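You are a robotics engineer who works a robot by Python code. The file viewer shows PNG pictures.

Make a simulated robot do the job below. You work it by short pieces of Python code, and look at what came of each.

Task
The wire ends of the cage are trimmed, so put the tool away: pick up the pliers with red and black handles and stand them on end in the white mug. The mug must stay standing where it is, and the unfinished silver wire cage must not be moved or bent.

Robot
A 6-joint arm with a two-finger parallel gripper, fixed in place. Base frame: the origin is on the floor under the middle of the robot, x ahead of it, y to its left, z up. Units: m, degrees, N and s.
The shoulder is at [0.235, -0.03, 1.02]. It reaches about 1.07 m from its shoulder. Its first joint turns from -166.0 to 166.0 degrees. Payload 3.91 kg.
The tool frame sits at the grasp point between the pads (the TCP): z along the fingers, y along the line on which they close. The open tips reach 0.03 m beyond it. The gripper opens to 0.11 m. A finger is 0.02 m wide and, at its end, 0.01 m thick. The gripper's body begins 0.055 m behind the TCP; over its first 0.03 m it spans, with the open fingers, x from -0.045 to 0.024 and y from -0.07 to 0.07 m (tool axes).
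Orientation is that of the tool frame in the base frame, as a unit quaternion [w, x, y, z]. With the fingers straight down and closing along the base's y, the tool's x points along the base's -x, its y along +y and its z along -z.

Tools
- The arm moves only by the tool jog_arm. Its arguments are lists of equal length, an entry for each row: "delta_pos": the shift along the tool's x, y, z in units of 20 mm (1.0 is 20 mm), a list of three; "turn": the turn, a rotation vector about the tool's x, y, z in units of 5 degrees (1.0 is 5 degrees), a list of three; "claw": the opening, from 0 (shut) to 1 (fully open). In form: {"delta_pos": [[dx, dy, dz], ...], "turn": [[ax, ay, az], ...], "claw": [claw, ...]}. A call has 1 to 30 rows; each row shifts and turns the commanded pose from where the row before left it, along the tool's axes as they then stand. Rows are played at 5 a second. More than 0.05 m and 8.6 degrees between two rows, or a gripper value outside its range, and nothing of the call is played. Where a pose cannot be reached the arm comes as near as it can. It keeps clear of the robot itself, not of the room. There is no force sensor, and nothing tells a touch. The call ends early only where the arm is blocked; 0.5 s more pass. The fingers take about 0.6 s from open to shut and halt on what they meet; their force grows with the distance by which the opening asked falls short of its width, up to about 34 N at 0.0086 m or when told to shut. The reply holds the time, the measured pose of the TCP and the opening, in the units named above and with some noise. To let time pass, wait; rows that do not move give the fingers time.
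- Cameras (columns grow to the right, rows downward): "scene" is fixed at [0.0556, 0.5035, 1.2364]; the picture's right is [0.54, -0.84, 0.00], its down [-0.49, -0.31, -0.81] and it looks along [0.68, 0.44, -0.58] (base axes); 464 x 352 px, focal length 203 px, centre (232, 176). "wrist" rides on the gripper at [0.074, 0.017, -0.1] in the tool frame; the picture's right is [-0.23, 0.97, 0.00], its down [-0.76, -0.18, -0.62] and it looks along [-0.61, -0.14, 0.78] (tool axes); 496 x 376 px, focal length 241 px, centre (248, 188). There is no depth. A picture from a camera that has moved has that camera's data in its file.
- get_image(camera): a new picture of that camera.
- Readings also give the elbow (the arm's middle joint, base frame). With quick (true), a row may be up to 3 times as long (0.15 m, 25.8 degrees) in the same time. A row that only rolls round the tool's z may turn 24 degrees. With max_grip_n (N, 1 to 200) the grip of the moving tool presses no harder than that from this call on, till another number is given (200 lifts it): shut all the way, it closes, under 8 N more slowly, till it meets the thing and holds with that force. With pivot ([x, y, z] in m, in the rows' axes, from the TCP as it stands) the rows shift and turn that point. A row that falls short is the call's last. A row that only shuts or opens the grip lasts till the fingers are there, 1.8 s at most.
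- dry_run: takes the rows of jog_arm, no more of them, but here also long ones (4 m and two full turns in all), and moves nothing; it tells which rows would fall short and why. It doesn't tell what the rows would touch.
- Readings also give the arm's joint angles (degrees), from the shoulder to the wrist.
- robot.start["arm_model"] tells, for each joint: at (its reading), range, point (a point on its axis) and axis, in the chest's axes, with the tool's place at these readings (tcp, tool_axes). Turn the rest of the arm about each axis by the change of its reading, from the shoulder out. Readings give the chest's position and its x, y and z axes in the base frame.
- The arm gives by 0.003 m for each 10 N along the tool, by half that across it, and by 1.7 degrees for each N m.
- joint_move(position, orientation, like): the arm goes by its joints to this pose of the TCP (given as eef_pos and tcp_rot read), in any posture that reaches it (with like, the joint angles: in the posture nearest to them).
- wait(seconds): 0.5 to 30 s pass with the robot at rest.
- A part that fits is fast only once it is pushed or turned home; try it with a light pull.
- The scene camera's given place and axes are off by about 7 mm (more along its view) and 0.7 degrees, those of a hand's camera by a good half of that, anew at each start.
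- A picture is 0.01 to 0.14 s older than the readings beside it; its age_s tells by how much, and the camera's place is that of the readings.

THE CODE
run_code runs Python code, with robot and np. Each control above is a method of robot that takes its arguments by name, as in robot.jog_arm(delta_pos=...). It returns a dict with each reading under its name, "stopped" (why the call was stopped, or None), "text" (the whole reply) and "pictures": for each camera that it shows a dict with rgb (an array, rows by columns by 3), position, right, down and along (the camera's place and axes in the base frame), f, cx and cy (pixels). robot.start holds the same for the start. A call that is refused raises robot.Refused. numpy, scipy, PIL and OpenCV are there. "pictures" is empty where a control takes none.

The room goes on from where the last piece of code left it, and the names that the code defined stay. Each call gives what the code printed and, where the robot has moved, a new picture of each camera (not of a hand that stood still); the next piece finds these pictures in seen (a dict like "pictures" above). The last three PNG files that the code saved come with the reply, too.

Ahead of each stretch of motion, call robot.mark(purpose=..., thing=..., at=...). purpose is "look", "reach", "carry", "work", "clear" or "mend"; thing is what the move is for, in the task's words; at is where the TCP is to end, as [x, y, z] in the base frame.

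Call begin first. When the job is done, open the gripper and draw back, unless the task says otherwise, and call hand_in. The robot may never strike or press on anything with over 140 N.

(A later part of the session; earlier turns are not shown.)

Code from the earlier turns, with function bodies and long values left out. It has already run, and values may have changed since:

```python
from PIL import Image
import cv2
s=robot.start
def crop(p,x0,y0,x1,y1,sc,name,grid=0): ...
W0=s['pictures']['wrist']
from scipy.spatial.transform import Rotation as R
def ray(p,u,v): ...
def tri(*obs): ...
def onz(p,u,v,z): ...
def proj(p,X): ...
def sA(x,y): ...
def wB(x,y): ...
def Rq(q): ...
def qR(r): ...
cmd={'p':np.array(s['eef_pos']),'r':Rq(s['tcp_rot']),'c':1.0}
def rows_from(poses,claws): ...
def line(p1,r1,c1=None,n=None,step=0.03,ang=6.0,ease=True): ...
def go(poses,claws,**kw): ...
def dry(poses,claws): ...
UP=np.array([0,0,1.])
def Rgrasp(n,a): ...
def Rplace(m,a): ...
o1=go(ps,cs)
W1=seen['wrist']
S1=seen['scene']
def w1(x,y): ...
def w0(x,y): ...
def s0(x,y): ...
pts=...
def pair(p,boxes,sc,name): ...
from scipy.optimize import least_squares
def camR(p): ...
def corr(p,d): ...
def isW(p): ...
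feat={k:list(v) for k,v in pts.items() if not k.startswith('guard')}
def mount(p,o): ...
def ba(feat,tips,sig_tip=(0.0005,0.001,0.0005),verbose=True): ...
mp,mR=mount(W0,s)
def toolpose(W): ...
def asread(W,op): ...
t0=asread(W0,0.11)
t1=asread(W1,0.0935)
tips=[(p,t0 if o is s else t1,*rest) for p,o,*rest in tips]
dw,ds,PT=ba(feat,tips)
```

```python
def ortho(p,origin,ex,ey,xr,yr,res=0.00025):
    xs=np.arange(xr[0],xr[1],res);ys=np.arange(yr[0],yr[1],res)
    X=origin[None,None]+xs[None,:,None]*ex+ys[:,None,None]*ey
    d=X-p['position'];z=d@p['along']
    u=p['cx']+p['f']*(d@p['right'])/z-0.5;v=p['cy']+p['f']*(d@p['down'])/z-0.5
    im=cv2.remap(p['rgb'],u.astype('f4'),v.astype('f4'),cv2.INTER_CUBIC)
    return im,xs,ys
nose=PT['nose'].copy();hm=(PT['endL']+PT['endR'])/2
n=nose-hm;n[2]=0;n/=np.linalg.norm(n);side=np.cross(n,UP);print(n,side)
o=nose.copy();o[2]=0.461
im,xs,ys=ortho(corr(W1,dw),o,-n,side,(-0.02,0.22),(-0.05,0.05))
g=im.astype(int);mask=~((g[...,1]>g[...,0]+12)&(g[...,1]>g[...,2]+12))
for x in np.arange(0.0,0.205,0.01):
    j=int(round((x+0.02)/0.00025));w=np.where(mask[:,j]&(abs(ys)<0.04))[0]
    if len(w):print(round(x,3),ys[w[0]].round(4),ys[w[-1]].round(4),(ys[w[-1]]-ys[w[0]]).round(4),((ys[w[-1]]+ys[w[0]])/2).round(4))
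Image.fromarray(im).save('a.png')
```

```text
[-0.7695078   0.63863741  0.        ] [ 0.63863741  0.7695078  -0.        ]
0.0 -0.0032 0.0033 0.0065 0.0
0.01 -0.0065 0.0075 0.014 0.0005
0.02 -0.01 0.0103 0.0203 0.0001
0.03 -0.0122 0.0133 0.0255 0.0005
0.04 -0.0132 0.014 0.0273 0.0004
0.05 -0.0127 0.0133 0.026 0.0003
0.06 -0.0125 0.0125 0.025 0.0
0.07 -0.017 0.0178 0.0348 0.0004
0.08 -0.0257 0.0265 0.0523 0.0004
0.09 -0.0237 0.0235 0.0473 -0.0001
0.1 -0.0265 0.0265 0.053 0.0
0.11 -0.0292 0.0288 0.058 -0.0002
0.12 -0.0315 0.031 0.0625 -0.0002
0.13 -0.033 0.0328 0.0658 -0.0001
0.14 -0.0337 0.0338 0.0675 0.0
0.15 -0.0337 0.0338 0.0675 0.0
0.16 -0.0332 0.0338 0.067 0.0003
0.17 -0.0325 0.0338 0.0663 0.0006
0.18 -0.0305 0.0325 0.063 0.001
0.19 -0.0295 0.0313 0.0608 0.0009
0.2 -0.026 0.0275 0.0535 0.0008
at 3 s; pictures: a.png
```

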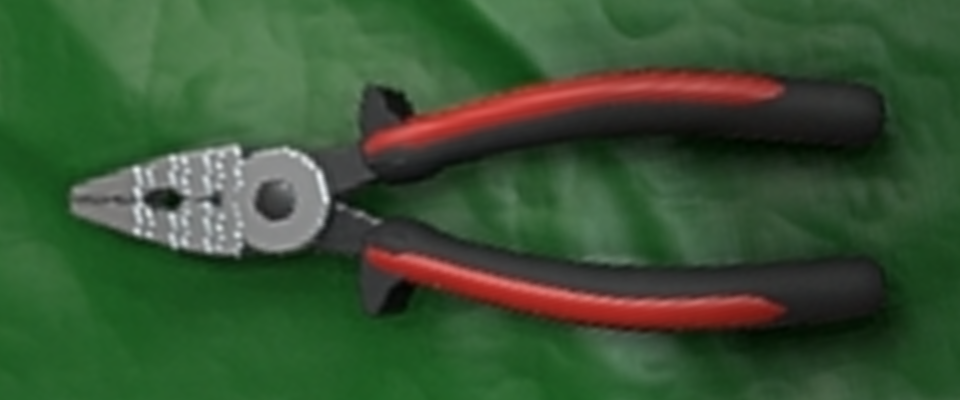

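```python
ztab=0.4525
Cc=nose-n*0.140;Cc[2]=ztab
G=Cc-n*0.01414+UP*0.030
RG=Rgrasp(n,45)
P2=G-n*0.012+UP*0.035
print(G,P2)
robot.mark(purpose="reach",thing="pliers with red and black handles",at=G.round(3).tolist())
ps,cs=line(P2,RG,0.85,n=6)
o2=go(ps,cs)
```

```text
[0.41795141 0.70801669 0.4825    ] [0.4271855  0.70035304 0.5175    ]
time: 4.7
eef_pos: [0.4271, 0.6987, 0.5158]
tcp_rot: [-0.362, 0.313, 0.869, 0.129]
opening: 0.094
joint angles: [-64.5, 88.0, 0.0, 57.9, 69.7, 47.2, 48.1]
elbow: [0.4204, 0.3556, 0.9938]
joints allow a turn about the tool's z of: [120.0, -220.0]
chest position: [0.2349, 0.0001, 1.019]
chest axes: [[1.0, 0.0, -0.0001], [0.0, 1.0, -0.0002], [0.0001, 0.0002, 1.0]]
stopped None
err [-0.0001 -0.0017 -0.0017] [0.01 0.23 0.13]
at 5 s; pictures: scene, wrist
```

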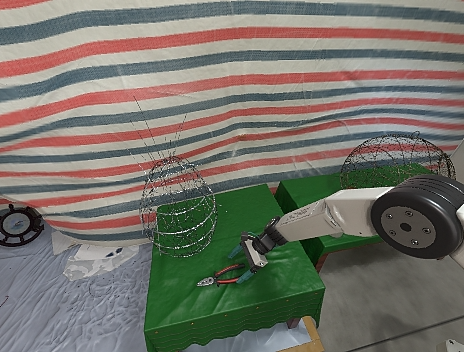

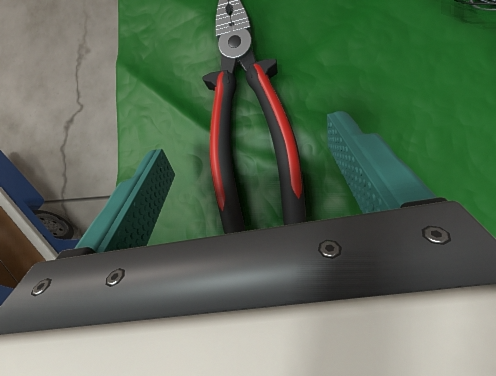

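```python
W2=seen['wrist'];S2=seen['scene']
print(toolpose(W2)[0],cmd['p'])
crop(W2,190,0,320,235,5,'a.png')
crop(S2,190,225,290,300,10,'b.png')
for k in PT: print(k,((proj(corr(W2,dw),PT[k])-[190,0])*5).round(0))
```

```text
[0.42688452 0.69997417 0.51688905] [0.4271855  0.70035304 0.5175    ]
rivet [220. 203.]
redL_end [ 156. 1040.]
redR_end [541. 979.]
redL_st [157. 353.]
redR_st [322. 318.]
endL [ 227. 1164.]
endR [ 521. 1120.]
nose [176. -83.]
corner [-274. 3086.]
st1 [-241. 2636.]
st2 [-269. 1895.]
st3 [-309. 1229.]
at 5 s; pictures: a.png, b.png
```

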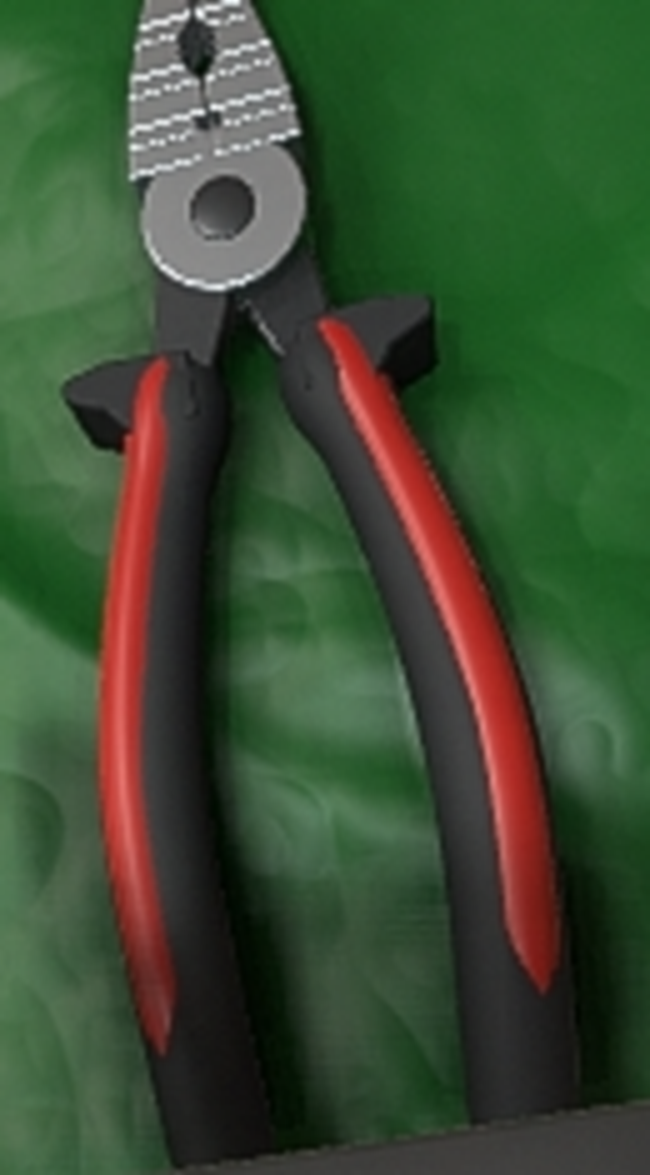

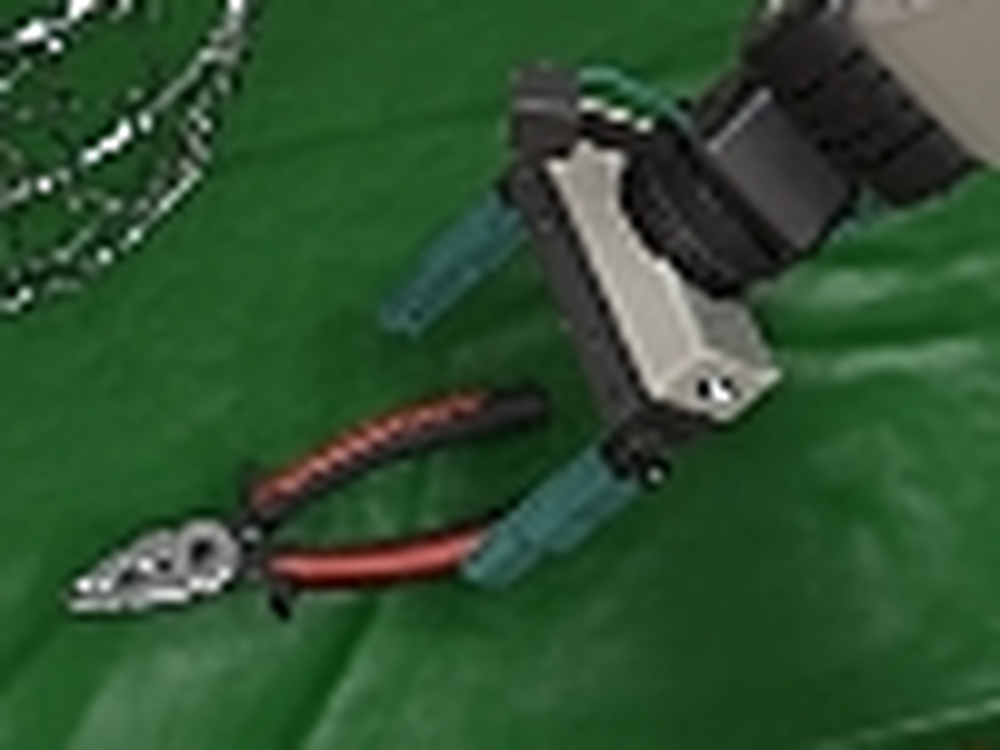

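```python
def w2(x,y): return (W2,190+x/5,y/5)
feat['rivet'].append(w2(222,206));feat['redL_end'].append(w2(163,1054));feat['redR_end'].append(w2(544,992));feat['redL_st'].append(w2(158,359));feat['redR_st'].append(w2(327,321))
feat['hole']=[w1(253,177),w2(196,46)]
t2=asread(W2,0.0935)
tips+= [(S2,t2,-1,1,190+46.2,225+57.2),(S2,t2,1,-1,190+41.5,225+33.6)]
dw,ds,PT=ba(feat,tips)
o=nose.copy()
for z in np.arange(0.436,0.470,0.002):
    o[2]=z
    a,xs,ys=ortho(corr(W1,dw),o,-n,side,(0.03,0.14),(-0.08,0.11),0.0005)
    b,_,_=ortho(corr(W2,dw),o,-n,side,(0.03,0.14),(-0.08,0.11),0.0005)
    f=lambda im:(cv2.GaussianBlur(im[...,1].astype('f4'),(0,0),1.5)-cv2.GaussianBlur(im[...,1].astype('f4'),(0,0),6))
    A,B=f(a),f(b);out=[]
    for lo,hi in((-0.075,-0.042),(0.042,0.075)):
        m=((ys>lo)&(ys<hi))[:,None]&((xs>0.035)&(xs<0.12))[None]
        out.append(round(np.corrcoef(A[m],B[m])[0,1],3))
    print(round(z,3),out)
o[2]=0.452
a,xs,ys=ortho(corr(W1,dw),o,-n,side,(0.03,0.18),(-0.1,0.11),0.0003);b,_,_=ortho(corr(W2,dw),o,-n,side,(0.03,0.18),(-0.1,0.11),0.0003)
Image.fromarray(np.hstack([a,b])).save('a.png')
```

```text
dw [0.0016 0.0009 0.0044] [-0.63  0.29 -0.49] ds [ 0.0005  0.0013 -0.0057] [-0.11  0.23 -0.83] dt [0.0001 0.0017 0.    ]
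res [ 0.5  0.3  1.5 -1.8  0.8 -1.4  0.1  0.3 -0.6 -0.2  0.4 -1.5  0.2  1.7
  0.  -0.2 -0.1 -0.5  0.5  0.8 -0.1 -0.2 -0.7  0.5 -0.4  0.5  1.4 -0.1
  1.1 -0.4 -0.4 -0.7  0.6  0.   1.  -0.8 -0.8 -0.3  0.7  0.2  0.2  0.2
  0.1 -0.1  0.3 -0.1 -0.1  1.1  1.  -0.4 -0.1 -0.2 -0.6 -0.5 -0.6  0.3
  0.2 -0.5  0.   0.5 -0.8 -0.2 -0.4  0.2  0.1 -0.8 -0.1 -0.1 -0.3  0.
 -0.3  0.6  0.1  0.2  0.1 -0.1  0.3 -0.3  0.  -0.   0.2  0.4 -0.1  0.3
  0.3  0.1 -0.2 -0.1 -0.1  0.6 -0.2 -0.   0.  -0.1 -0.1  0.4 -0.7 -0.
 -0.5 -0.3  0.3 -0.   0.3 -0.1  0.  -0.   0.   0.7  0.1  0.3 -0.1  0.1
 -0.1 -0.1  0. ]
rivet [0.341  0.7723 0.467 ] [0.0009 0.0008 0.0014]
redL_end [0.4202 0.6722 0.4703] [0.0006 0.0006 0.0021]
redR_end [0.454  0.7131 0.4716] [0.0006 0.0006 0.0028]
redL_st [0.351  0.7477 0.47  ] [0.0009 0.0007 0.0015]
redR_st [0.3671 0.7672 0.4689] [0.0009 0.0008 0.0016]
endL [0.4377 0.6645 0.4639] [0.0008 0.0008 0.0027]
endR [0.4643 0.6971 0.4651] [0.0008 0.0008 0.003 ]
nose [0.3014 0.8047 0.465 ] [0.0018 0.0016 0.0029]
corner [0.5678 0.3964 0.445 ] [0.0118 0.006  0.0191]
st1 [0.5379 0.4182 0.4252] [0.0105 0.0051 0.0194]
st2 [0.4533 0.5015 0.4279] [0.0069 0.0021 0.0178]
st3 [0.3697 0.5827 0.4333] [0.0031 0.0015 0.0134]
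hole [0.3188 0.7903 0.4652] [0.0028 0.002  0.0039]
0.436 [np.float64(0.594), np.float64(0.361)]
0.438 [np.float64(0.645), np.float64(0.399)]
0.44 [np.float64(0.695), np.float64(0.444)]
0.442 [np.float64(0.748), np.float64(0.489)]
0.444 [np.float64(0.801), np.float64(0.534)]
0.446 [np.float64(0.847), np.float64(0.588)]
0.448 [np.float64(0.883), np.float64(0.644)]
0.45 [np.float64(0.91), np.float64(0.696)]
0.452 [np.float64(0.927), np.float64(0.746)]
0.454 [np.float64(0.933), np.float64(0.768)]
0.456 [np.float64(0.931), np.float64(0.758)]
0.458 [np.float64(0.917), np.float64(0.641)]
0.46 [np.float64(0.888), np.float64(0.397)]
0.462 [np.float64(0.847), np.float64(0.267)]
0.464 [np.float64(0.794), np.float64(0.195)]
0.466 [np.float64(0.731), np.float64(0.145)]
0.468 [np.float64(0.675), np.float64(0.108)]
at 5 s; pictures: a.png
```

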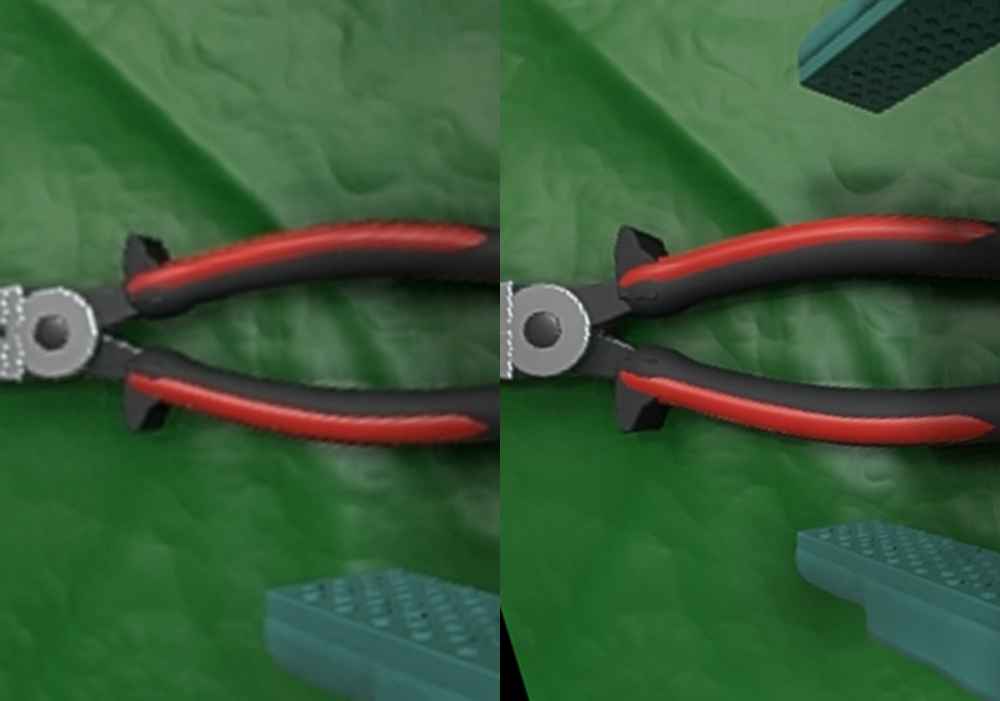

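```python
nose=PT['nose'].copy();hm=(PT['endL']+PT['endR'])/2
n=nose-hm;n[2]=0;n/=np.linalg.norm(n);side=np.cross(n,UP)
ztab=0.4545
Cc=nose-n*0.139;Cc[2]=ztab
G=Cc-n*0.01414+UP*0.0298
RG=Rgrasp(n,45);print(G,n)
robot.mark(purpose="reach",thing="pliers with red and black handles",at=G.round(3).tolist())
ps,cs=line(G,RG,0.76,n=5)
ps+=[ps[-1]];cs+=[0.0]
o3=go(ps,cs)
```

```text
[0.41933786 0.70703698 0.4843    ] [-0.77003031  0.6380073   0.        ]
time: 7.3
eef_pos: [0.4194, 0.7061, 0.4823]
tcp_rot: [-0.36, 0.311, 0.87, 0.13]
opening: 0.063
joint angles: [-65.3, 93.1, 0.0, 51.7, 69.3, 46.9, 49.4]
elbow: [0.4106, 0.3572, 0.9533]
joints allow a turn about the tool's z of: [120.0, -220.0]
chest position: [0.2349, 0.0001, 1.019]
chest axes: [[1.0, 0.0, -0.0001], [0.0, 1.0, -0.0001], [0.0001, 0.0001, 1.0]]
stopped None
err [ 0.0001 -0.0009 -0.002 ] [ 0.1  -0.08  0.25]
at 7 s; pictures: scene, wrist
```

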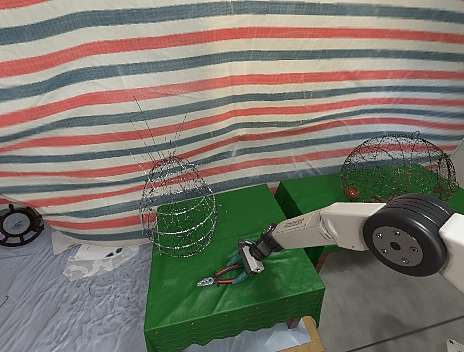

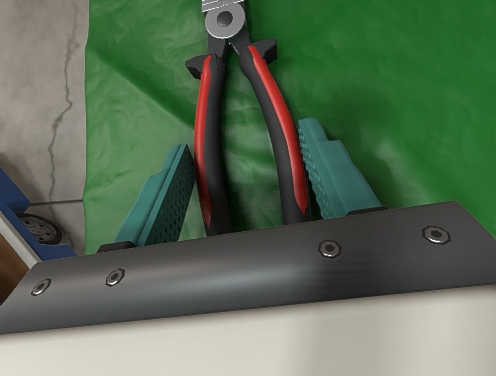

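```python
W3=seen['wrist'];print(toolpose(W3)[0])
S1c=corr(S1,ds)
for zb in (0.43,0.4545,0.48):
    print(zb,onz(S1c,305+430/14,195+600/14,zb),[onz(S1c,305+u/14,195+v/14,zb+0.1) for u,v in [(490,322),(352,280),(628,360)]])
robot.mark(purpose="carry",thing="pliers with red and black handles",at=[0.85,0.42,0.59])
p0=cmd['p'].copy();N=8;ps=[]
for i in range(1,N+1):
    t=i/N;a=0.3*t+0.7*(3*t*t-2*t**3)
    ps.append((p0+UP*0.13*a-n*0.05*a*a,Rgrasp(n,45-22*a*a)))
o4=go(ps,[0.0]*N)
```

```text
[0.41887753 0.70675256 0.48310245]
0.43 [0.8487 0.4052 0.43  ] [array([0.8807, 0.4216, 0.53  ]), array([0.875 , 0.4644, 0.53  ]), array([0.8881, 0.3803, 0.53  ])]
0.4545 [0.8245 0.408  0.4545] [array([0.852 , 0.4243, 0.5545]), array([0.8465, 0.4657, 0.5545]), array([0.8592, 0.3844, 0.5545])]
0.48 [0.7994 0.411  0.48  ] [array([0.8222, 0.4271, 0.58  ]), array([0.8169, 0.4669, 0.58  ]), array([0.8291, 0.3888, 0.58  ])]
time: 9.3
eef_pos: [0.4579, 0.6754, 0.6126]
tcp_rot: [-0.185, 0.335, 0.921, 0.068]
opening: 0.063
joint angles: [-66.6, 71.1, 0.0, 71.7, 38.1, 36.8, 75.7]
elbow: [0.4032, 0.3551, 1.1183]
joints allow a turn about the tool's z of: [90.0, -240.0]
chest position: [0.2349, 0.0002, 1.019]
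chest axes: [[1.0, 0.0, -0.0001], [0.0, 1.0, -0.0003], [0.0001, 0.0003, 1.0]]
stopped None
err [ 0.0001  0.0003 -0.0017] [-0.11 -0.25 -0.35]
at 9 s; pictures: scene, wrist
```

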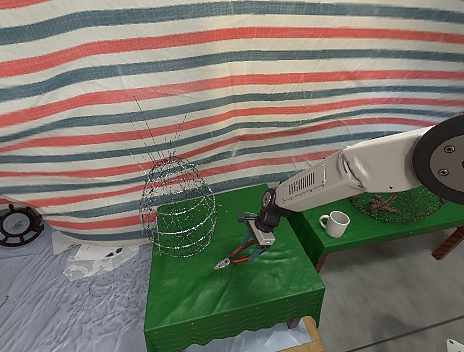

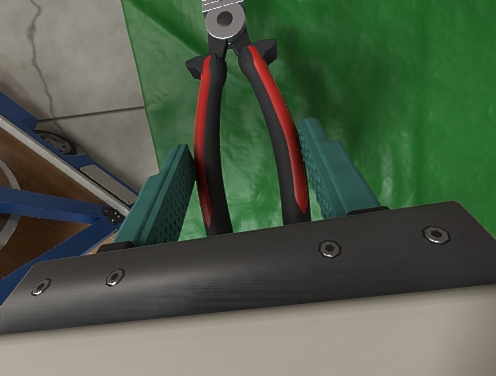

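```python
W4=seen['wrist']
M0=np.array([0.852,0.424,0.555])
P5=M0+n*0.21;P5[2]=0.715
robot.mark(purpose="carry",thing="pliers with red and black handles",at=[0.85,0.42,0.59])
ps,cs=line(P5,Rgrasp(n,-33),0.0,n=12)
dry(ps,cs)
o5=go(ps,cs)
```

```text
every row is in reach
time: 12.1
eef_pos: [0.6901, 0.5573, 0.7127]
tcp_rot: [0.266, 0.326, 0.902, -0.095]
opening: 0.063
joint angles: [-60.7, 67.0, 0.0, 66.2, -38.3, 59.7, 123.9]
elbow: [0.435, 0.3293, 1.1502]
joints allow a turn about the tool's z of: [40.0, -290.0]
chest position: [0.2349, 0.0002, 1.019]
chest axes: [[1.0, 0.0, -0.0001], [0.0, 1.0, -0.0002], [0.0001, 0.0002, 1.0]]
stopped None
err [-0.0002 -0.0007 -0.0023] [ 0.21  0.06 -0.06]
at 12 s; pictures: scene, wrist
```

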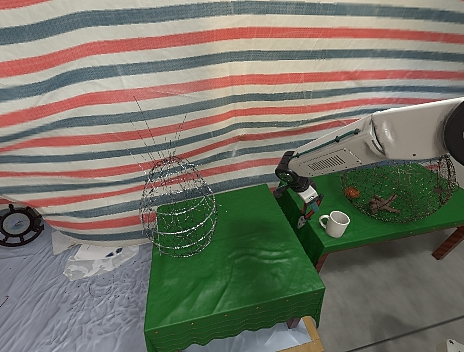

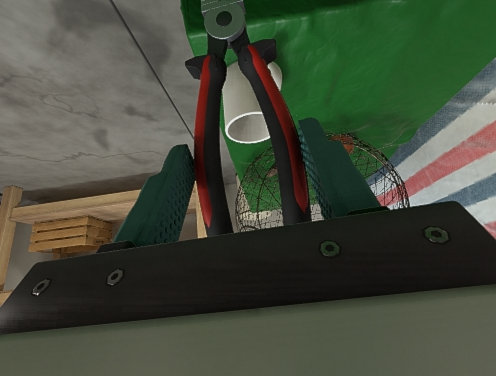

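```python
W5=seen['wrist'];S5=seen['scene']
def avg(cam,k=6):
    L=[robot.get_image(camera=cam)['pictures'][cam] for _ in range(k)]
    q=dict(L[-1]);q['rgb']=np.mean([l['rgb'] for l in L],0).round().astype('u1');return q
W5=avg('wrist');S5=avg('scene')
crop(W5,205,45,305,155,9,'a.png')
crop(S5,310,200,360,245,20,'b.png')
crop(S5,265,140,465,280,5,'c.png')
```

```text
at 12 s; pictures: a.png, b.png, c.png
```

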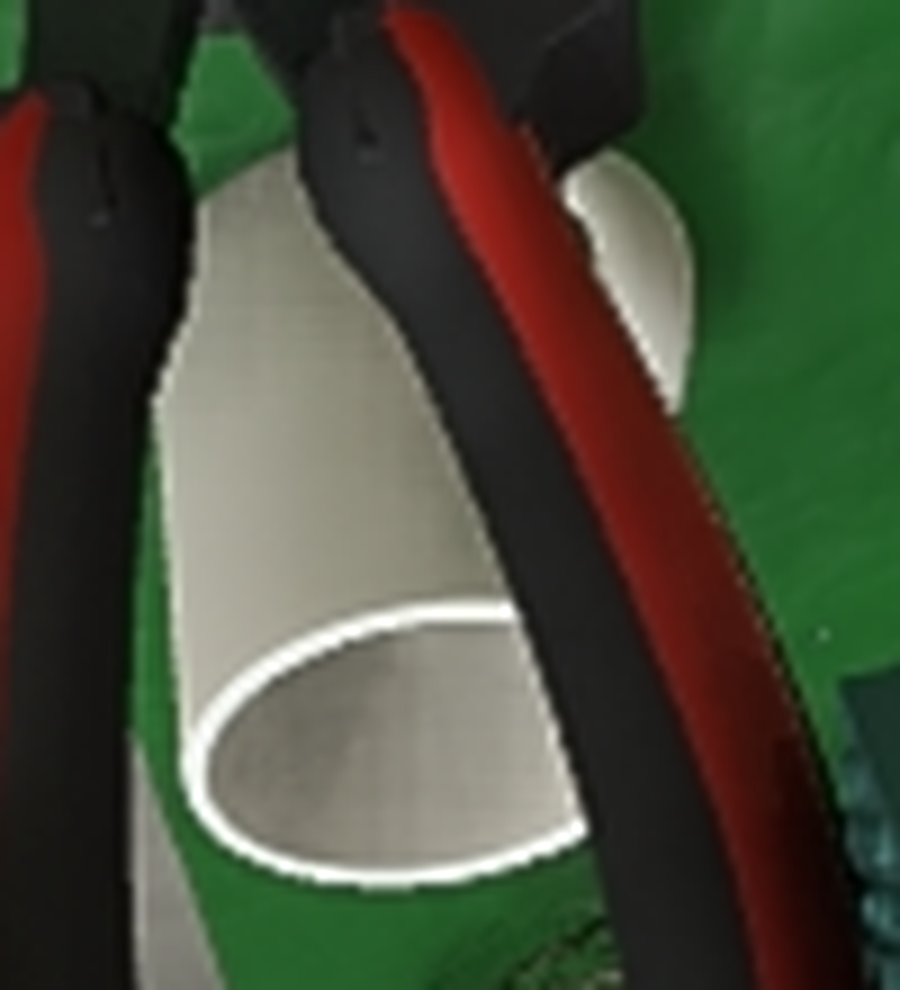

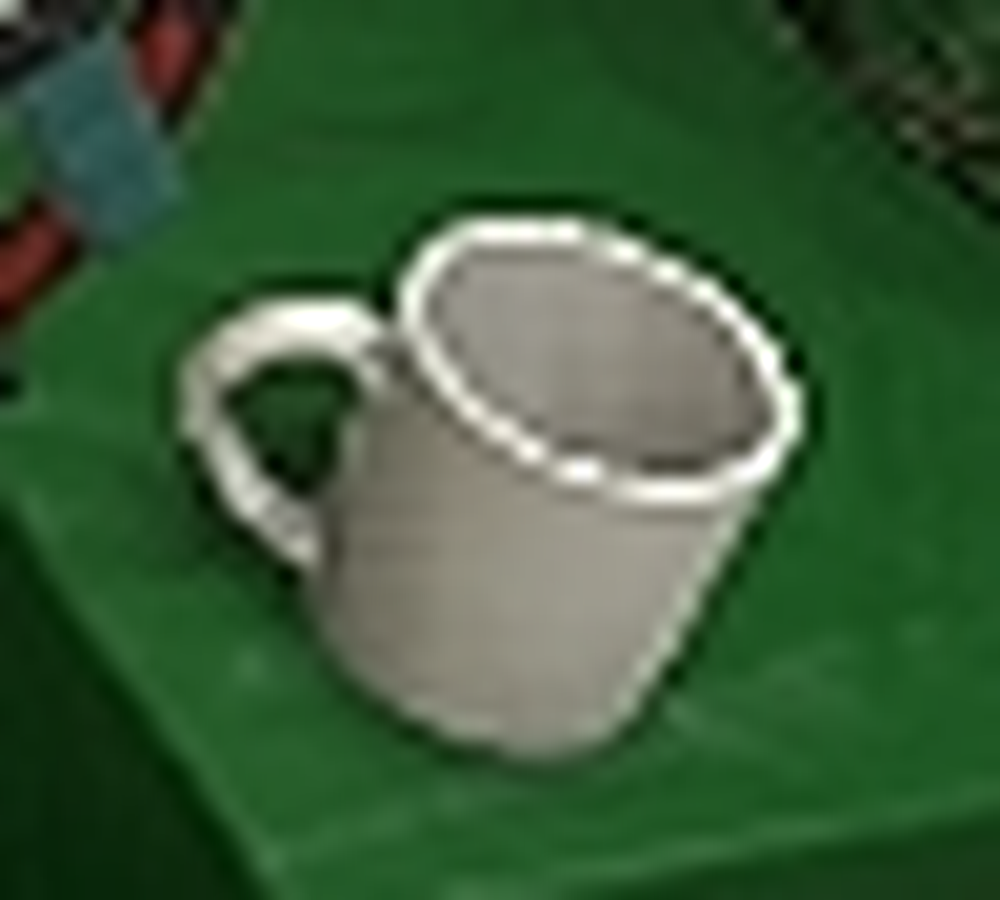

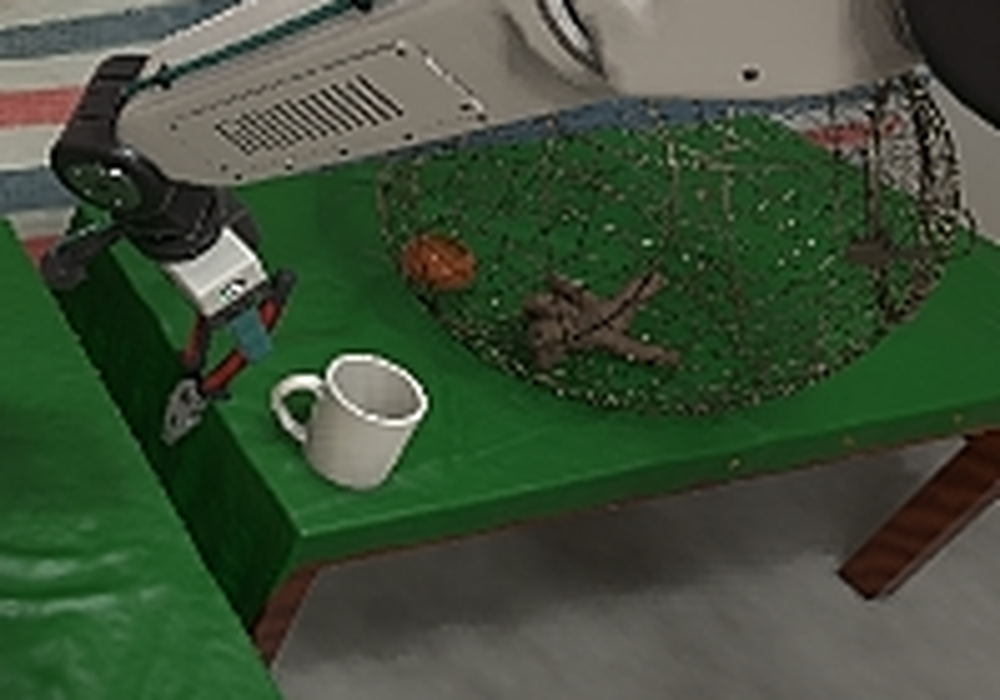

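```python
def rimpts(p,pts_,L=2.0):
    # refine to brightness ridge along the radial direction
    P=np.array(pts_,float);c=P.mean(0);g=p['rgb'].astype('f4').mean(2);out=[]
    from scipy.ndimage import map_coordinates
    el=cv2.fitEllipse(P.astype('f4'));(cx,cy),(a,b),an=el;an=np.radians(an);Rm=np.array([[np.cos(an),-np.sin(an)],[np.sin(an),np.cos(an)]])
    for q in P:
        l=Rm.T@(q-[cx,cy]);nn=Rm@np.array([l[0]/a**2,l[1]/b**2]);nn/=np.linalg.norm(nn)
        t=np.linspace(-L,L,81);v=map_coordinates(g,[q[1]+t*nn[1]-0.5,q[0]+t*nn[0]-0.5],order=3)
        out.append(q+nn*t[np.argmax(v)])
    return np.array(out)
rw=np.array([(500,612),(440,612),(380,622),(320,643),(260,680),(215,722),(196,770),(210,815),(255,850),(320,873),(390,879),(460,871),(520,855),(570,833)])/9+[205,45]
rs=np.array([(410,305),(435,255),(480,232),(550,230),(610,245),(670,270),(720,302),(765,350),(792,410),(770,460),(720,487),(660,490),(580,472),(535,455),(495,430),(440,372)])/20+[310,200]
rw=rimpts(W5,rw,1.2);rs=rimpts(S5,rs,1.0)
bw=np.array([(205,196),(245,168),(290,147)])/9+[205,45]
bs=np.array([(345,665),(400,710),(470,745),(540,757),(600,745)])/20+[310,200]
sw=np.array([(155,420),(165,540),(178,680)])/9+[205,45]
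# pliers in the tool frame
p3,r3=toolpose(W3)
rivT=r3.inv().apply(PT['rivet']-p3);noseT=r3.inv().apply(PT['nose']-UP*0.002-p3);axT=r3.inv().apply(n)
print('rivet',proj(corr(W3,dw),PT['rivet']),'noseT',noseT,axT)
p5,r5=toolpose(W5)
print('pred rivet,nose in c.png',(proj(corr(S5,ds),p5+r5.apply(rivT))-[265,140])*5,(proj(corr(S5,ds),p5+r5.apply(noseT))-[265,140])*5)
th=np.linspace(0,2*np.pi,720,endpoint=False)
def circ(c,r): return np.array(c)[None]+r*np.c_[np.cos(th),np.sin(th),0*th]
def projN(p,X):
    d=X-p['position'];z=d@p['along'];return np.c_[p['cx']+p['f']*(d@p['right'])/z,p['cy']+p['f']*(d@p['down'])/z]
def cres(p,c,r,P):
    Q=projN(p,circ(c,r));out=[]
    for q in P:
        i=np.argmin(((Q-q)**2).sum(1));t=Q[(i+1)%720]-Q[i-1];t/=np.linalg.norm(t);out.append((q-Q[i])@[t[1],-t[0]])
    return np.array(out)
def fitmug(rims,bases):
    def res(x):
        r=[cres(p,x[:3],x[3],P) for p,P in rims]+[cres(p,[x[0],x[1],x[4]],x[5],P)*0.5 for p,P in bases]+[[(x[5]-x[3])/0.003]]
        return np.concatenate(r)
    f=least_squares(res,[0.85,0.424,0.555,0.04,0.455,0.04],x_scale=0.001,diff_step=1e-4);print(f.x.round(4),f.fun.round(1));return f.x
mug=fitmug([(corr(W5,dw),rw),(corr(S5,ds),rs)],[(corr(W5,dw),bw),(corr(S5,ds),bs)])
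_=fitmug([(W5,rw),(S5,rs)],[(W5,bw),(S5,bs)])
crop(S5,290,190,330,235,20,'a.png')
print((proj(corr(S5,ds),p5+r5.apply(rivT))-[290,190])*20,(proj(corr(S5,ds),p5+r5.apply(noseT))-[290,190])*20)
```

```text
rivet [224.56410858  18.97779738] noseT [0.09382809 0.00038924 0.12246557] [ 7.06246595e-01 -5.23580294e-04  7.07965729e-01]
pred rivet,nose in c.png [180.42400193 397.53547797] [160.84296141 440.74308512]
[0.8359 0.4269 0.5672 0.0386 0.4762 0.0386] [ 0.1 -0.1 -0.2 -0.2 -0.1 -0.2 -0.  -0.2  0.  -0.   0.1  0.1  0.1  0.2
  0.2 -0.  -0.3 -0.2 -0.  -0.2 -0.3 -0.2 -0.2  0.2  0.2  0.3  0.5  0.4
  0.5  0.6 -0.2 -0.1 -0.1  0.3  0.3  0.2  0.2  0.2 -0. ]
[0.8244 0.4357 0.569  0.0373 0.4794 0.0373] [ 0.2  0.1 -0.1 -0.1 -0.1 -0.3 -0.1 -0.2  0.2  0.1  0.3  0.2  0.1  0.1
  0.  -0.3 -0.5 -0.3 -0.1 -0.2 -0.3 -0.2 -0.3  0.1  0.1  0.2  0.4  0.4
  0.5  0.5 -0.1 -0.1 -0.1  0.2  0.2  0.2  0.2  0.2 -0. ]
[221.69600773 590.14191188] [143.37184565 762.97234049]
at 12 s; pictures: a.png
```

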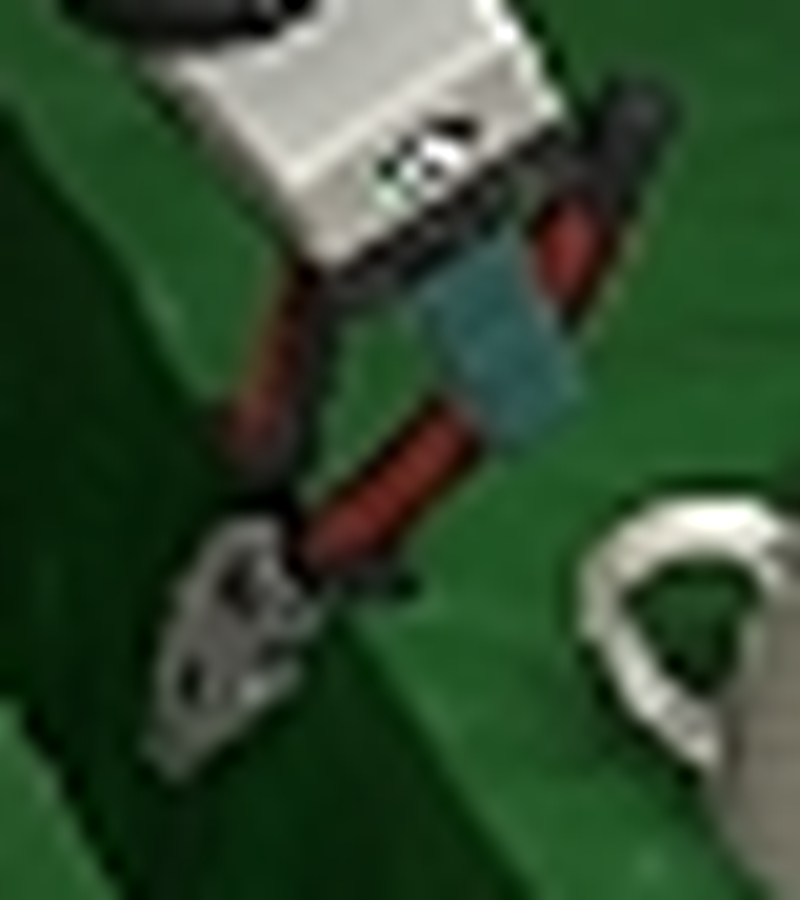

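```python
def camat(p,r):
    q=dict(W5);q['position']=p+r.apply(mp);q['right'],q['down'],q['along']=(r.as_matrix()@mR).T;return q
im=cv2.resize(W4['rgb'],None,fx=3,fy=3,interpolation=cv2.INTER_CUBIC)
for d,col in((0.13,(255,255,0)),(0.09,(0,255,255)),(0.06,(255,0,255)),(0.03,(255,255,255))):
    P=mug[:3]+n*d;P[2]=0.748
    Q=projN(corr(camat(P,Rgrasp(n,-33)),dw),circ(mug[:3],mug[3]))*3
    cv2.polylines(im,[Q.astype(np.int32)],True,col,2)
Image.fromarray(im[:500,450:1050]).save('a.png')
```

```text
at 12 s; pictures: a.png
```

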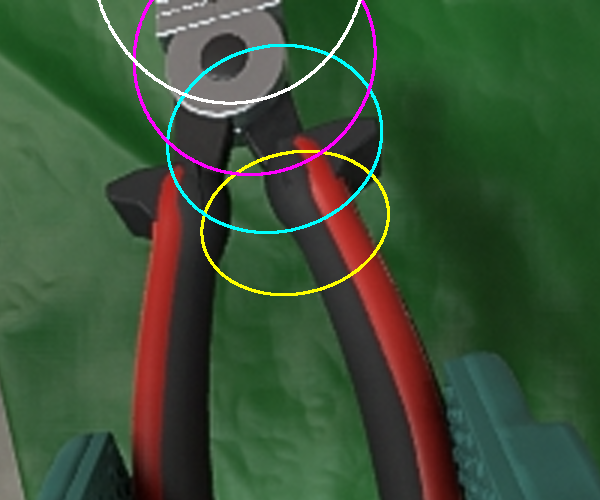

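```python
P6=mug[:3]+n*0.066;P6[2]=0.752
robot.mark(purpose="carry",thing="pliers with red and black handles",at=[0.83,0.43,0.64])
p0=cmd['p'].copy();N=7;ps=[]
for i in range(1,N+1):
    t=i/N;a=0.4*t+0.6*(3*t*t-2*t**3)
    p=p0+(P6-p0)*a;p[2]=p0[2]+(P6[2]-p0[2])*(1-(1-a)**2)
    ps.append((p,Rgrasp(n,-33)))
o6=go(ps,[0.0]*N)
W6=avg('wrist');S6=avg('scene')
crop(W6,180,0,300,90,10,'a.png')
crop(S6,300,170,370,245,13,'b.png')
```

```text
time: 13.9
eef_pos: [0.7843, 0.4702, 0.7518]
tcp_rot: [0.266, 0.326, 0.902, -0.095]
opening: 0.063
joint angles: [-50.9, 61.0, 0.0, 73.1, -41.9, 54.4, 118.0]
elbow: [0.4827, 0.28, 1.1924]
joints allow a turn about the tool's z of: [50.0, -290.0]
chest position: [0.235, 0.0001, 1.019]
chest axes: [[1.0, 0.0001, -0.0002], [-0.0001, 1.0, -0.0002], [0.0002, 0.0002, 1.0]]
stopped None
err [-0.0008  0.0012 -0.0002] [ 0.21  0.06 -0.06]
at 14 s; pictures: scene, wrist, a.png, b.png
```

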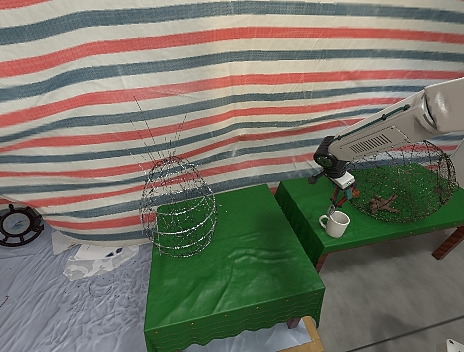

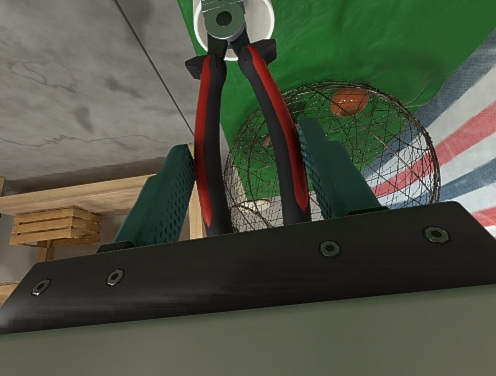

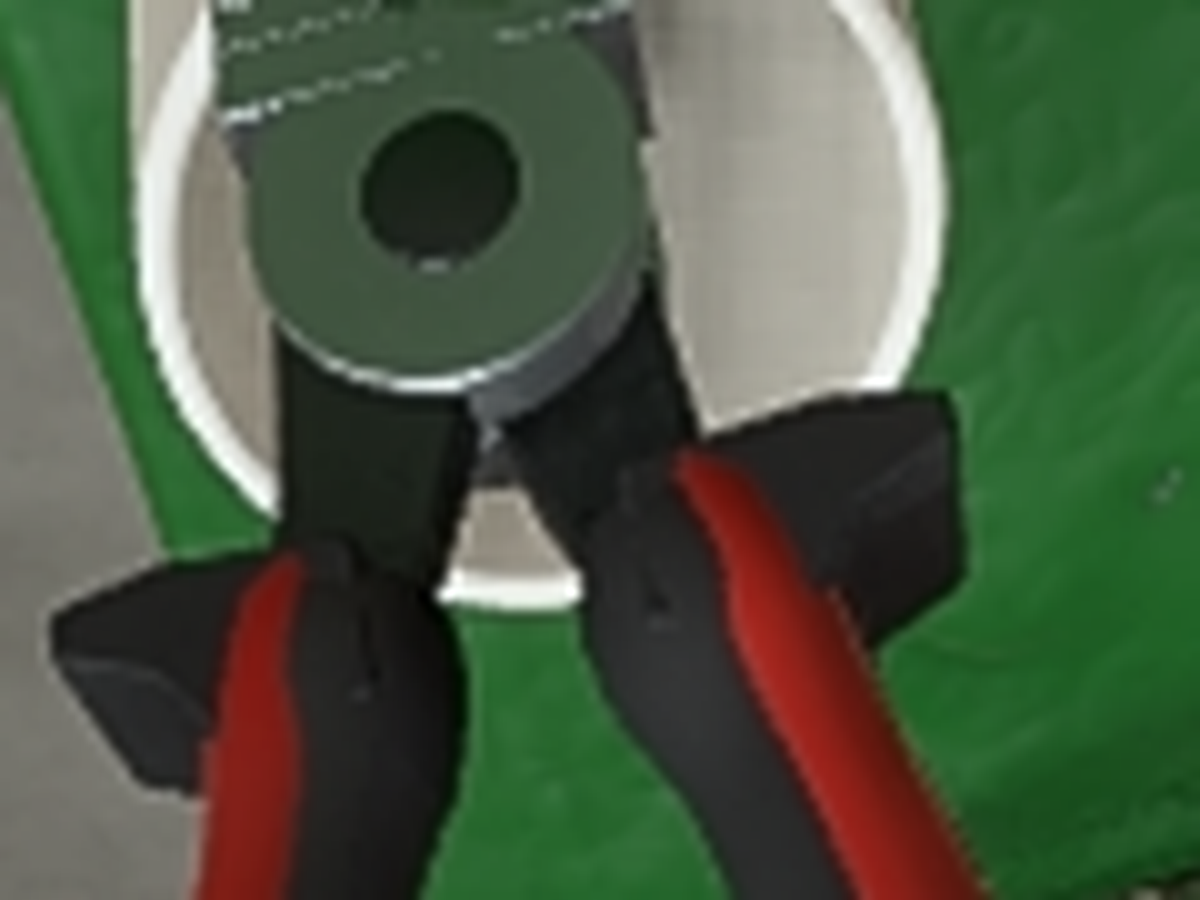

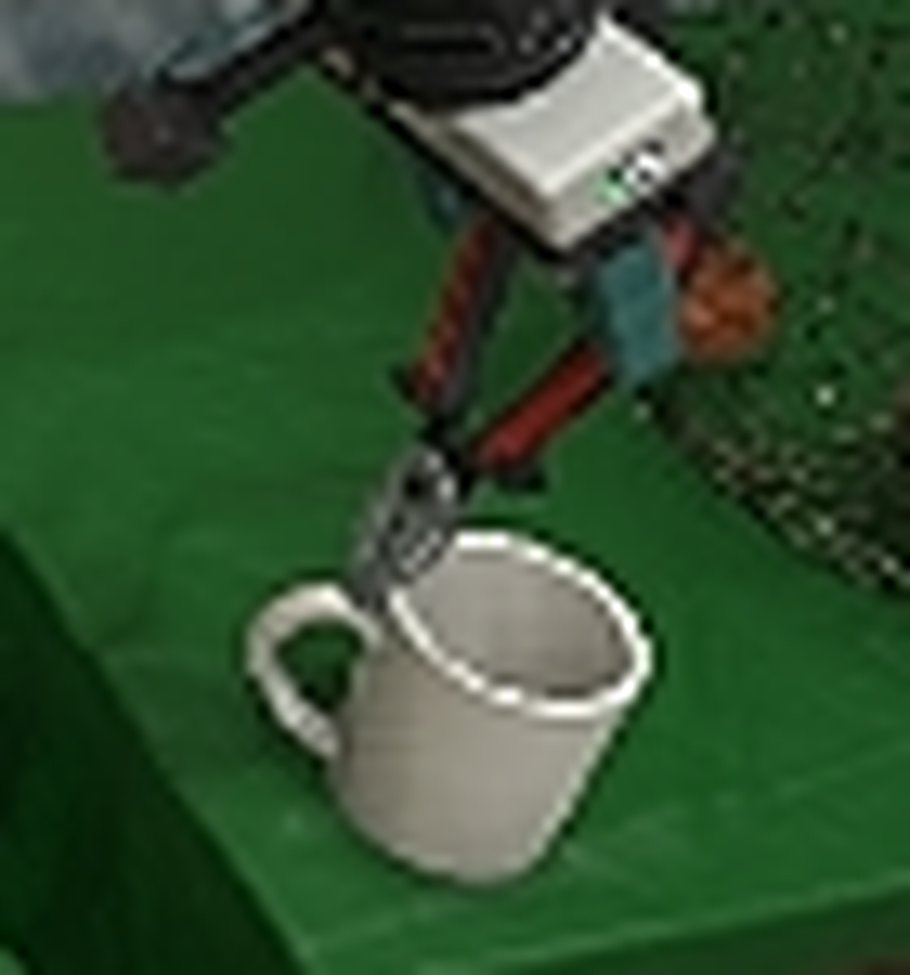

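```python
rw6=np.array([(195,70),(168,140),(156,220),(160,300),(182,380),(220,450),(258,497),(470,590),(510,593),(555,590),(890,365),(917,285),(926,200),(915,110),(880,35)])/10+[180,0]
p6,r6=toolpose(W6)
featH=[(W3,'riv',224.3,19.0),(W6,'riv',224.1,18.8),(S5,'riv',290+240/20,190+585/20),(S5,'nose',290+163/20,190+767/20),(S6,'riv',300+417/13,170+490/13)]
poseof={id(W3):(p3,r3),id(W6):(p6,r6),id(S5):(p5,r5),id(S6):(p6,r6)}
t5=asread(W5,0.063)
feat['speck']=[(W5,205+823/9,45+634/9),(W6,180+116.6,48.5)]
keys=list(feat)
x0=np.r_[dw,ds,0,0.0017,0,mug,np.concatenate([PT[k] if k in PT else tri(*feat[k])[0] for k in keys])]
def res(x):
    dw,ds,dt,m=x[:6],x[6:12],x[12:15],x[15:21]
    C=lambda p:corr(p,dw if isW(p) else ds)
    r=[dw[:3]/0.003,dw[3:]/np.radians(0.35),ds[:3]/np.array([0.005,0.005,0.01]),ds[3:]/np.radians(0.55),dt/np.array([0.0005,0.0015,0.0005])]
    for p,o,sy,sx,u,v in tips:
        X=np.array(o['eef_pos'])+Rq(o['tcp_rot']).apply([sx*(0.01+dt[0]),sy*(o['opening']/2+dt[1]),0.03+dt[2]])
        r.append((proj(C(p),X)-[u,v])/0.8)
    P={k:x[21+3*i:24+3*i] for i,k in enumerate(keys)}
    for k in keys:
        for p,u,v in feat[k]: r.append((proj(C(p),P[k])-[u,v])/0.6)
    H={'riv':r3.inv().apply(P['rivet']-p3),'nose':r3.inv().apply(P['nose']-UP*0.002-p3)}
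    for p,k,u,v in featH:
        pp,rr=poseof[id(p)];r.append((proj(C(p),pp+rr.apply(H[k]))-[u,v])/0.6)
    for p,Q in((W5,rw),(S5,rs),(W6,rw6)): r.append(cres(C(p),m[:3],m[3],Q)/0.5)
    for p,Q in((W5,bw),(S5,bs)): r.append(cres(C(p),[m[0],m[1],m[4]],m[5],Q)/1.0)
    r.append([(m[5]-m[3]-0.001)/0.0015])
    return np.concatenate(r)
def jac(x):
    r0=res(x);return np.array([(res(x+1e-5*e)-r0)/1e-5 for e in np.eye(len(x))]).T
f=least_squares(res,x0,jac=jac,x_scale=0.001,max_nfev=30);x=f.x;sd=np.sqrt(np.diag(np.linalg.inv(f.jac.T@f.jac)))
print('dw',x[:3].round(4),np.degrees(x[3:6]).round(2),'ds',x[6:9].round(4),np.degrees(x[9:12]).round(2));print(f.fun.round(1))
print('mug',x[15:21].round(4),sd[15:21].round(4))
for i,k in enumerate(keys):print(k,x[21+3*i:24+3*i].round(4),sd[21+3*i:24+3*i].round(4))
dw2,ds2,mug2=x[:6],x[6:12],x[15:21];PT2={k:x[21+3*i:24+3*i] for i,k in enumerate(keys)}
_=fitmug([(corr(W5,dw),rw),(corr(W6,dw),rw6)],[(corr(W5,dw),bw)])
```

```text
dw [0.002  0.0012 0.0039] [-0.53  0.13 -0.3 ] ds [ 0.0014  0.0013 -0.0011] [-0.25  0.16 -0.79]
[ 0.7  0.4  1.3 -1.5  0.4 -0.9  0.3  0.3 -0.1 -0.4  0.3 -1.4  0.2  1.3
  0.1 -0.1  0.4 -0.2  0.7  0.3 -0.5 -0.2 -1.   0.3  0.2  0.5  1.4 -0.3
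  0.5 -0.3 -0.7 -0.5  0.7  0.1  0.7 -0.6 -0.6 -0.2  0.6  0.3  0.3  0.1
 -0.2 -0.2  0.2 -0.4 -0.1  1.2  1.1 -0.4 -0.1  0.  -0.5 -0.7 -0.8  0.6
  0.4 -0.5 -0.1  0.8 -0.9 -0.3 -0.5  0.5  0.2 -0.8 -0.2 -0.2 -0.4 -0.1
 -0.4  0.8  0.2  0.2 -0.  -0.1  0.2 -0.5 -0.  -0.   0.1  0.5 -0.1  0.6
  0.3  0.1 -0.2 -0.1 -0.3  0.9 -0.3 -0.1  0.3 -0.7  0.2  0.5 -0.7 -0.
 -0.5 -0.2  0.2 -0.   0.2  0.2 -0.1  0.1 -0.1  0.9  0.2  0.4 -0.2  0.3
 -0.1 -0.2  0.1 -1.3 -0.   1.   0.  -0.1 -0.1  0.2  0.2 -1.  -0.  -0.9
 -0.5 -0.1 -0.2 -0.3 -0.3 -0.3 -0.1  0.3  0.5  1.   0.5  0.6  0.2  0.3
 -0.  -0.3 -0.4 -0.1 -0.1 -0.3  0.1  0.4  0.3  0.1  0.2  0.   0.4 -0.
 -0.1  0.3  0.2  0.3  0.4  0.2  0.1  0.2 -0.1 -0.6 -1.1 -1.6  0.2  0.3
  0.8  0.1  0.1 -0.  -0.5  0.2  0.  -0.1 -0.2  0.2  0.2  0.1  0.1  0.3
 -0.1]
mug [0.8325 0.4285 0.5688 0.038  0.4796 0.0389] [0.0008 0.0007 0.001  0.0002 0.0023 0.0015]
rivet [0.341  0.7725 0.4675] [0.0008 0.0006 0.001 ]
redL_end [0.4199 0.6721 0.4705] [0.0005 0.0005 0.0017]
redR_end [0.454  0.713  0.4714] [0.0005 0.0005 0.0025]
redL_st [0.351  0.7479 0.4704] [0.0008 0.0006 0.0013]
redR_st [0.3671 0.7674 0.4692] [0.0008 0.0007 0.0014]
endL [0.4373 0.6644 0.4643] [0.0007 0.0007 0.0024]
endR [0.4641 0.6969 0.4653] [0.0007 0.0008 0.0028]
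nose [0.3006 0.8055 0.4643] [0.0014 0.0014 0.0023]
corner [0.5588 0.3999 0.4573] [0.0078 0.0035 0.0124]
st1 [0.5299 0.4212 0.4376] [0.0074 0.0031 0.0133]
st2 [0.4492 0.5024 0.4365] [0.0057 0.0016 0.0141]
st3 [0.3684 0.5828 0.4368] [0.0028 0.0013 0.0115]
hole [0.3185 0.791  0.4652] [0.0027 0.0019 0.0037]
speck [0.9882 0.4038 0.4728] [0.0042 0.0025 0.0044]
[0.8328 0.4278 0.5689 0.0379 0.4787 0.0379] [-0.3 -0.3 -0.2 -0.   0.3  0.5  0.8  0.5  0.4  0.1  0.1 -0.1 -0.2 -0.3
  0.  -0.   0.  -0.1 -0.3 -0.6 -0.8  0.1  0.2  0.4  0.1  0.1  0.  -0.2
  0.1  0.   0.  -0.1 -0. ]
at 14 s; pictures: none, as the robot has not moved
```

```python
noseT=r3.inv().apply(np.r_[PT2['nose'][:2],0.4625]-p3);RP=Rgrasp(n,-33)
mc=np.array([0.8326,0.4283,0.0])
nt=mc-n*0.0005+UP*0.487
P7=nt-RP.apply(noseT);print(P7)
p0=cmd['p'].copy();c1=np.r_[P7[:2],p0[2]+0.003];c2=np.r_[P7[:2],p0[2]-0.005]
tt=np.linspace(0,1,400)[:,None];B=(1-tt)**3*p0+3*(1-tt)**2*tt*c1+3*(1-tt)*tt**2*c2+tt**3*P7
L=np.r_[0,np.cumsum(np.linalg.norm(np.diff(B,axis=0),axis=1))];L/=L[-1]
N=15;ps=[]
for i in range(1,N+1):
    t=i/N;a=0.25*t+0.75*(3*t*t-2*t**3);ps.append((np.array([np.interp(a,L,B[:,k]) for k in range(3)]),RP))
prof=[(0,.0033,.003),(.01,.007,.004),(.02,.0102,.005),(.04,.0137,.006),(.06,.0125,.006),(.075,.026,.005),(.082,.026,.005),(.09,.0225,.006),(.1,.025,.006),(.11,.028,.006)]
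nT=r3.inv().apply(UP);yT=np.array([0,1.,0])
body=np.array([noseT-axT*s_+yT*w*a+nT*t*b for s_,w,t in prof for a in(-1,1) for b in(-1,1)])
for p,r in ps:
    X=p+r.apply(body);low=X[X[:,2]<0.574];nn_=p+r.apply(noseT)
    print((nn_-mc).round(3), None if not len(low) else round(0.036-np.linalg.norm(low[:,:2]-mc[:2],axis=1).max(),4))
dry(ps,[0.0]*N)
robot.mark(purpose="carry",thing="pliers with red and black handles",at=P7.round(3).tolist())
o7=go(ps,[0.0]*N)
W7=avg('wrist',3);S7=avg('scene',4)
print('pose err',toolpose(W7)[0]-cmd['p'],'before',p6-P6)
crop(W7,150,0,330,135,6,'a.png');crop(S7,300,180,370,245,13,'b.png')
```

```text
[0.84166971 0.42013632 0.64200794]
[-0.053  0.046  0.597] None
[-0.047  0.041  0.597] None
[-0.04   0.035  0.597] None
[-0.031  0.027  0.597] None
[-0.021  0.018  0.595] None
[-0.011  0.01   0.589] None
[-0.005  0.004  0.577] None
[-0.002  0.001  0.563] 0.0278
[-0.     0.     0.548] 0.0227
[ 0.    -0.     0.533] 0.0162
[ 0.   -0.    0.52] 0.016
[ 0.    -0.     0.508] 0.0135
[ 0.    -0.     0.499] 0.0026
[ 0.    -0.     0.491] 0.0017
[ 0.    -0.     0.487] 0.0017
every row is in reach
time: 17.1
eef_pos: [0.8422, 0.4196, 0.651]
tcp_rot: [0.273, 0.325, 0.9, -0.099]
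opening: 0.063
joint angles: [-45.2, 71.7, 0.0, 66.8, -47.3, 49.0, 119.2]
elbow: [0.531, 0.2701, 1.1127]
joints allow a turn about the tool's z of: [50.0, -290.0]
chest position: [0.2344, -0.0003, 1.0191]
chest axes: [[1.0, -0.0002, 0.0005], [0.0002, 1.0, 0.0002], [-0.0005, -0.0002, 1.0]]
stopped None
err [ 0.0005 -0.0005  0.009 ] [-0.52 -0.56 -0.08]
pose err [-0.00025441  0.00029703  0.01120637] before [-0.00095623  0.00070391  0.00049781]
at 17 s; pictures: scene, wrist, a.png, b.png
```

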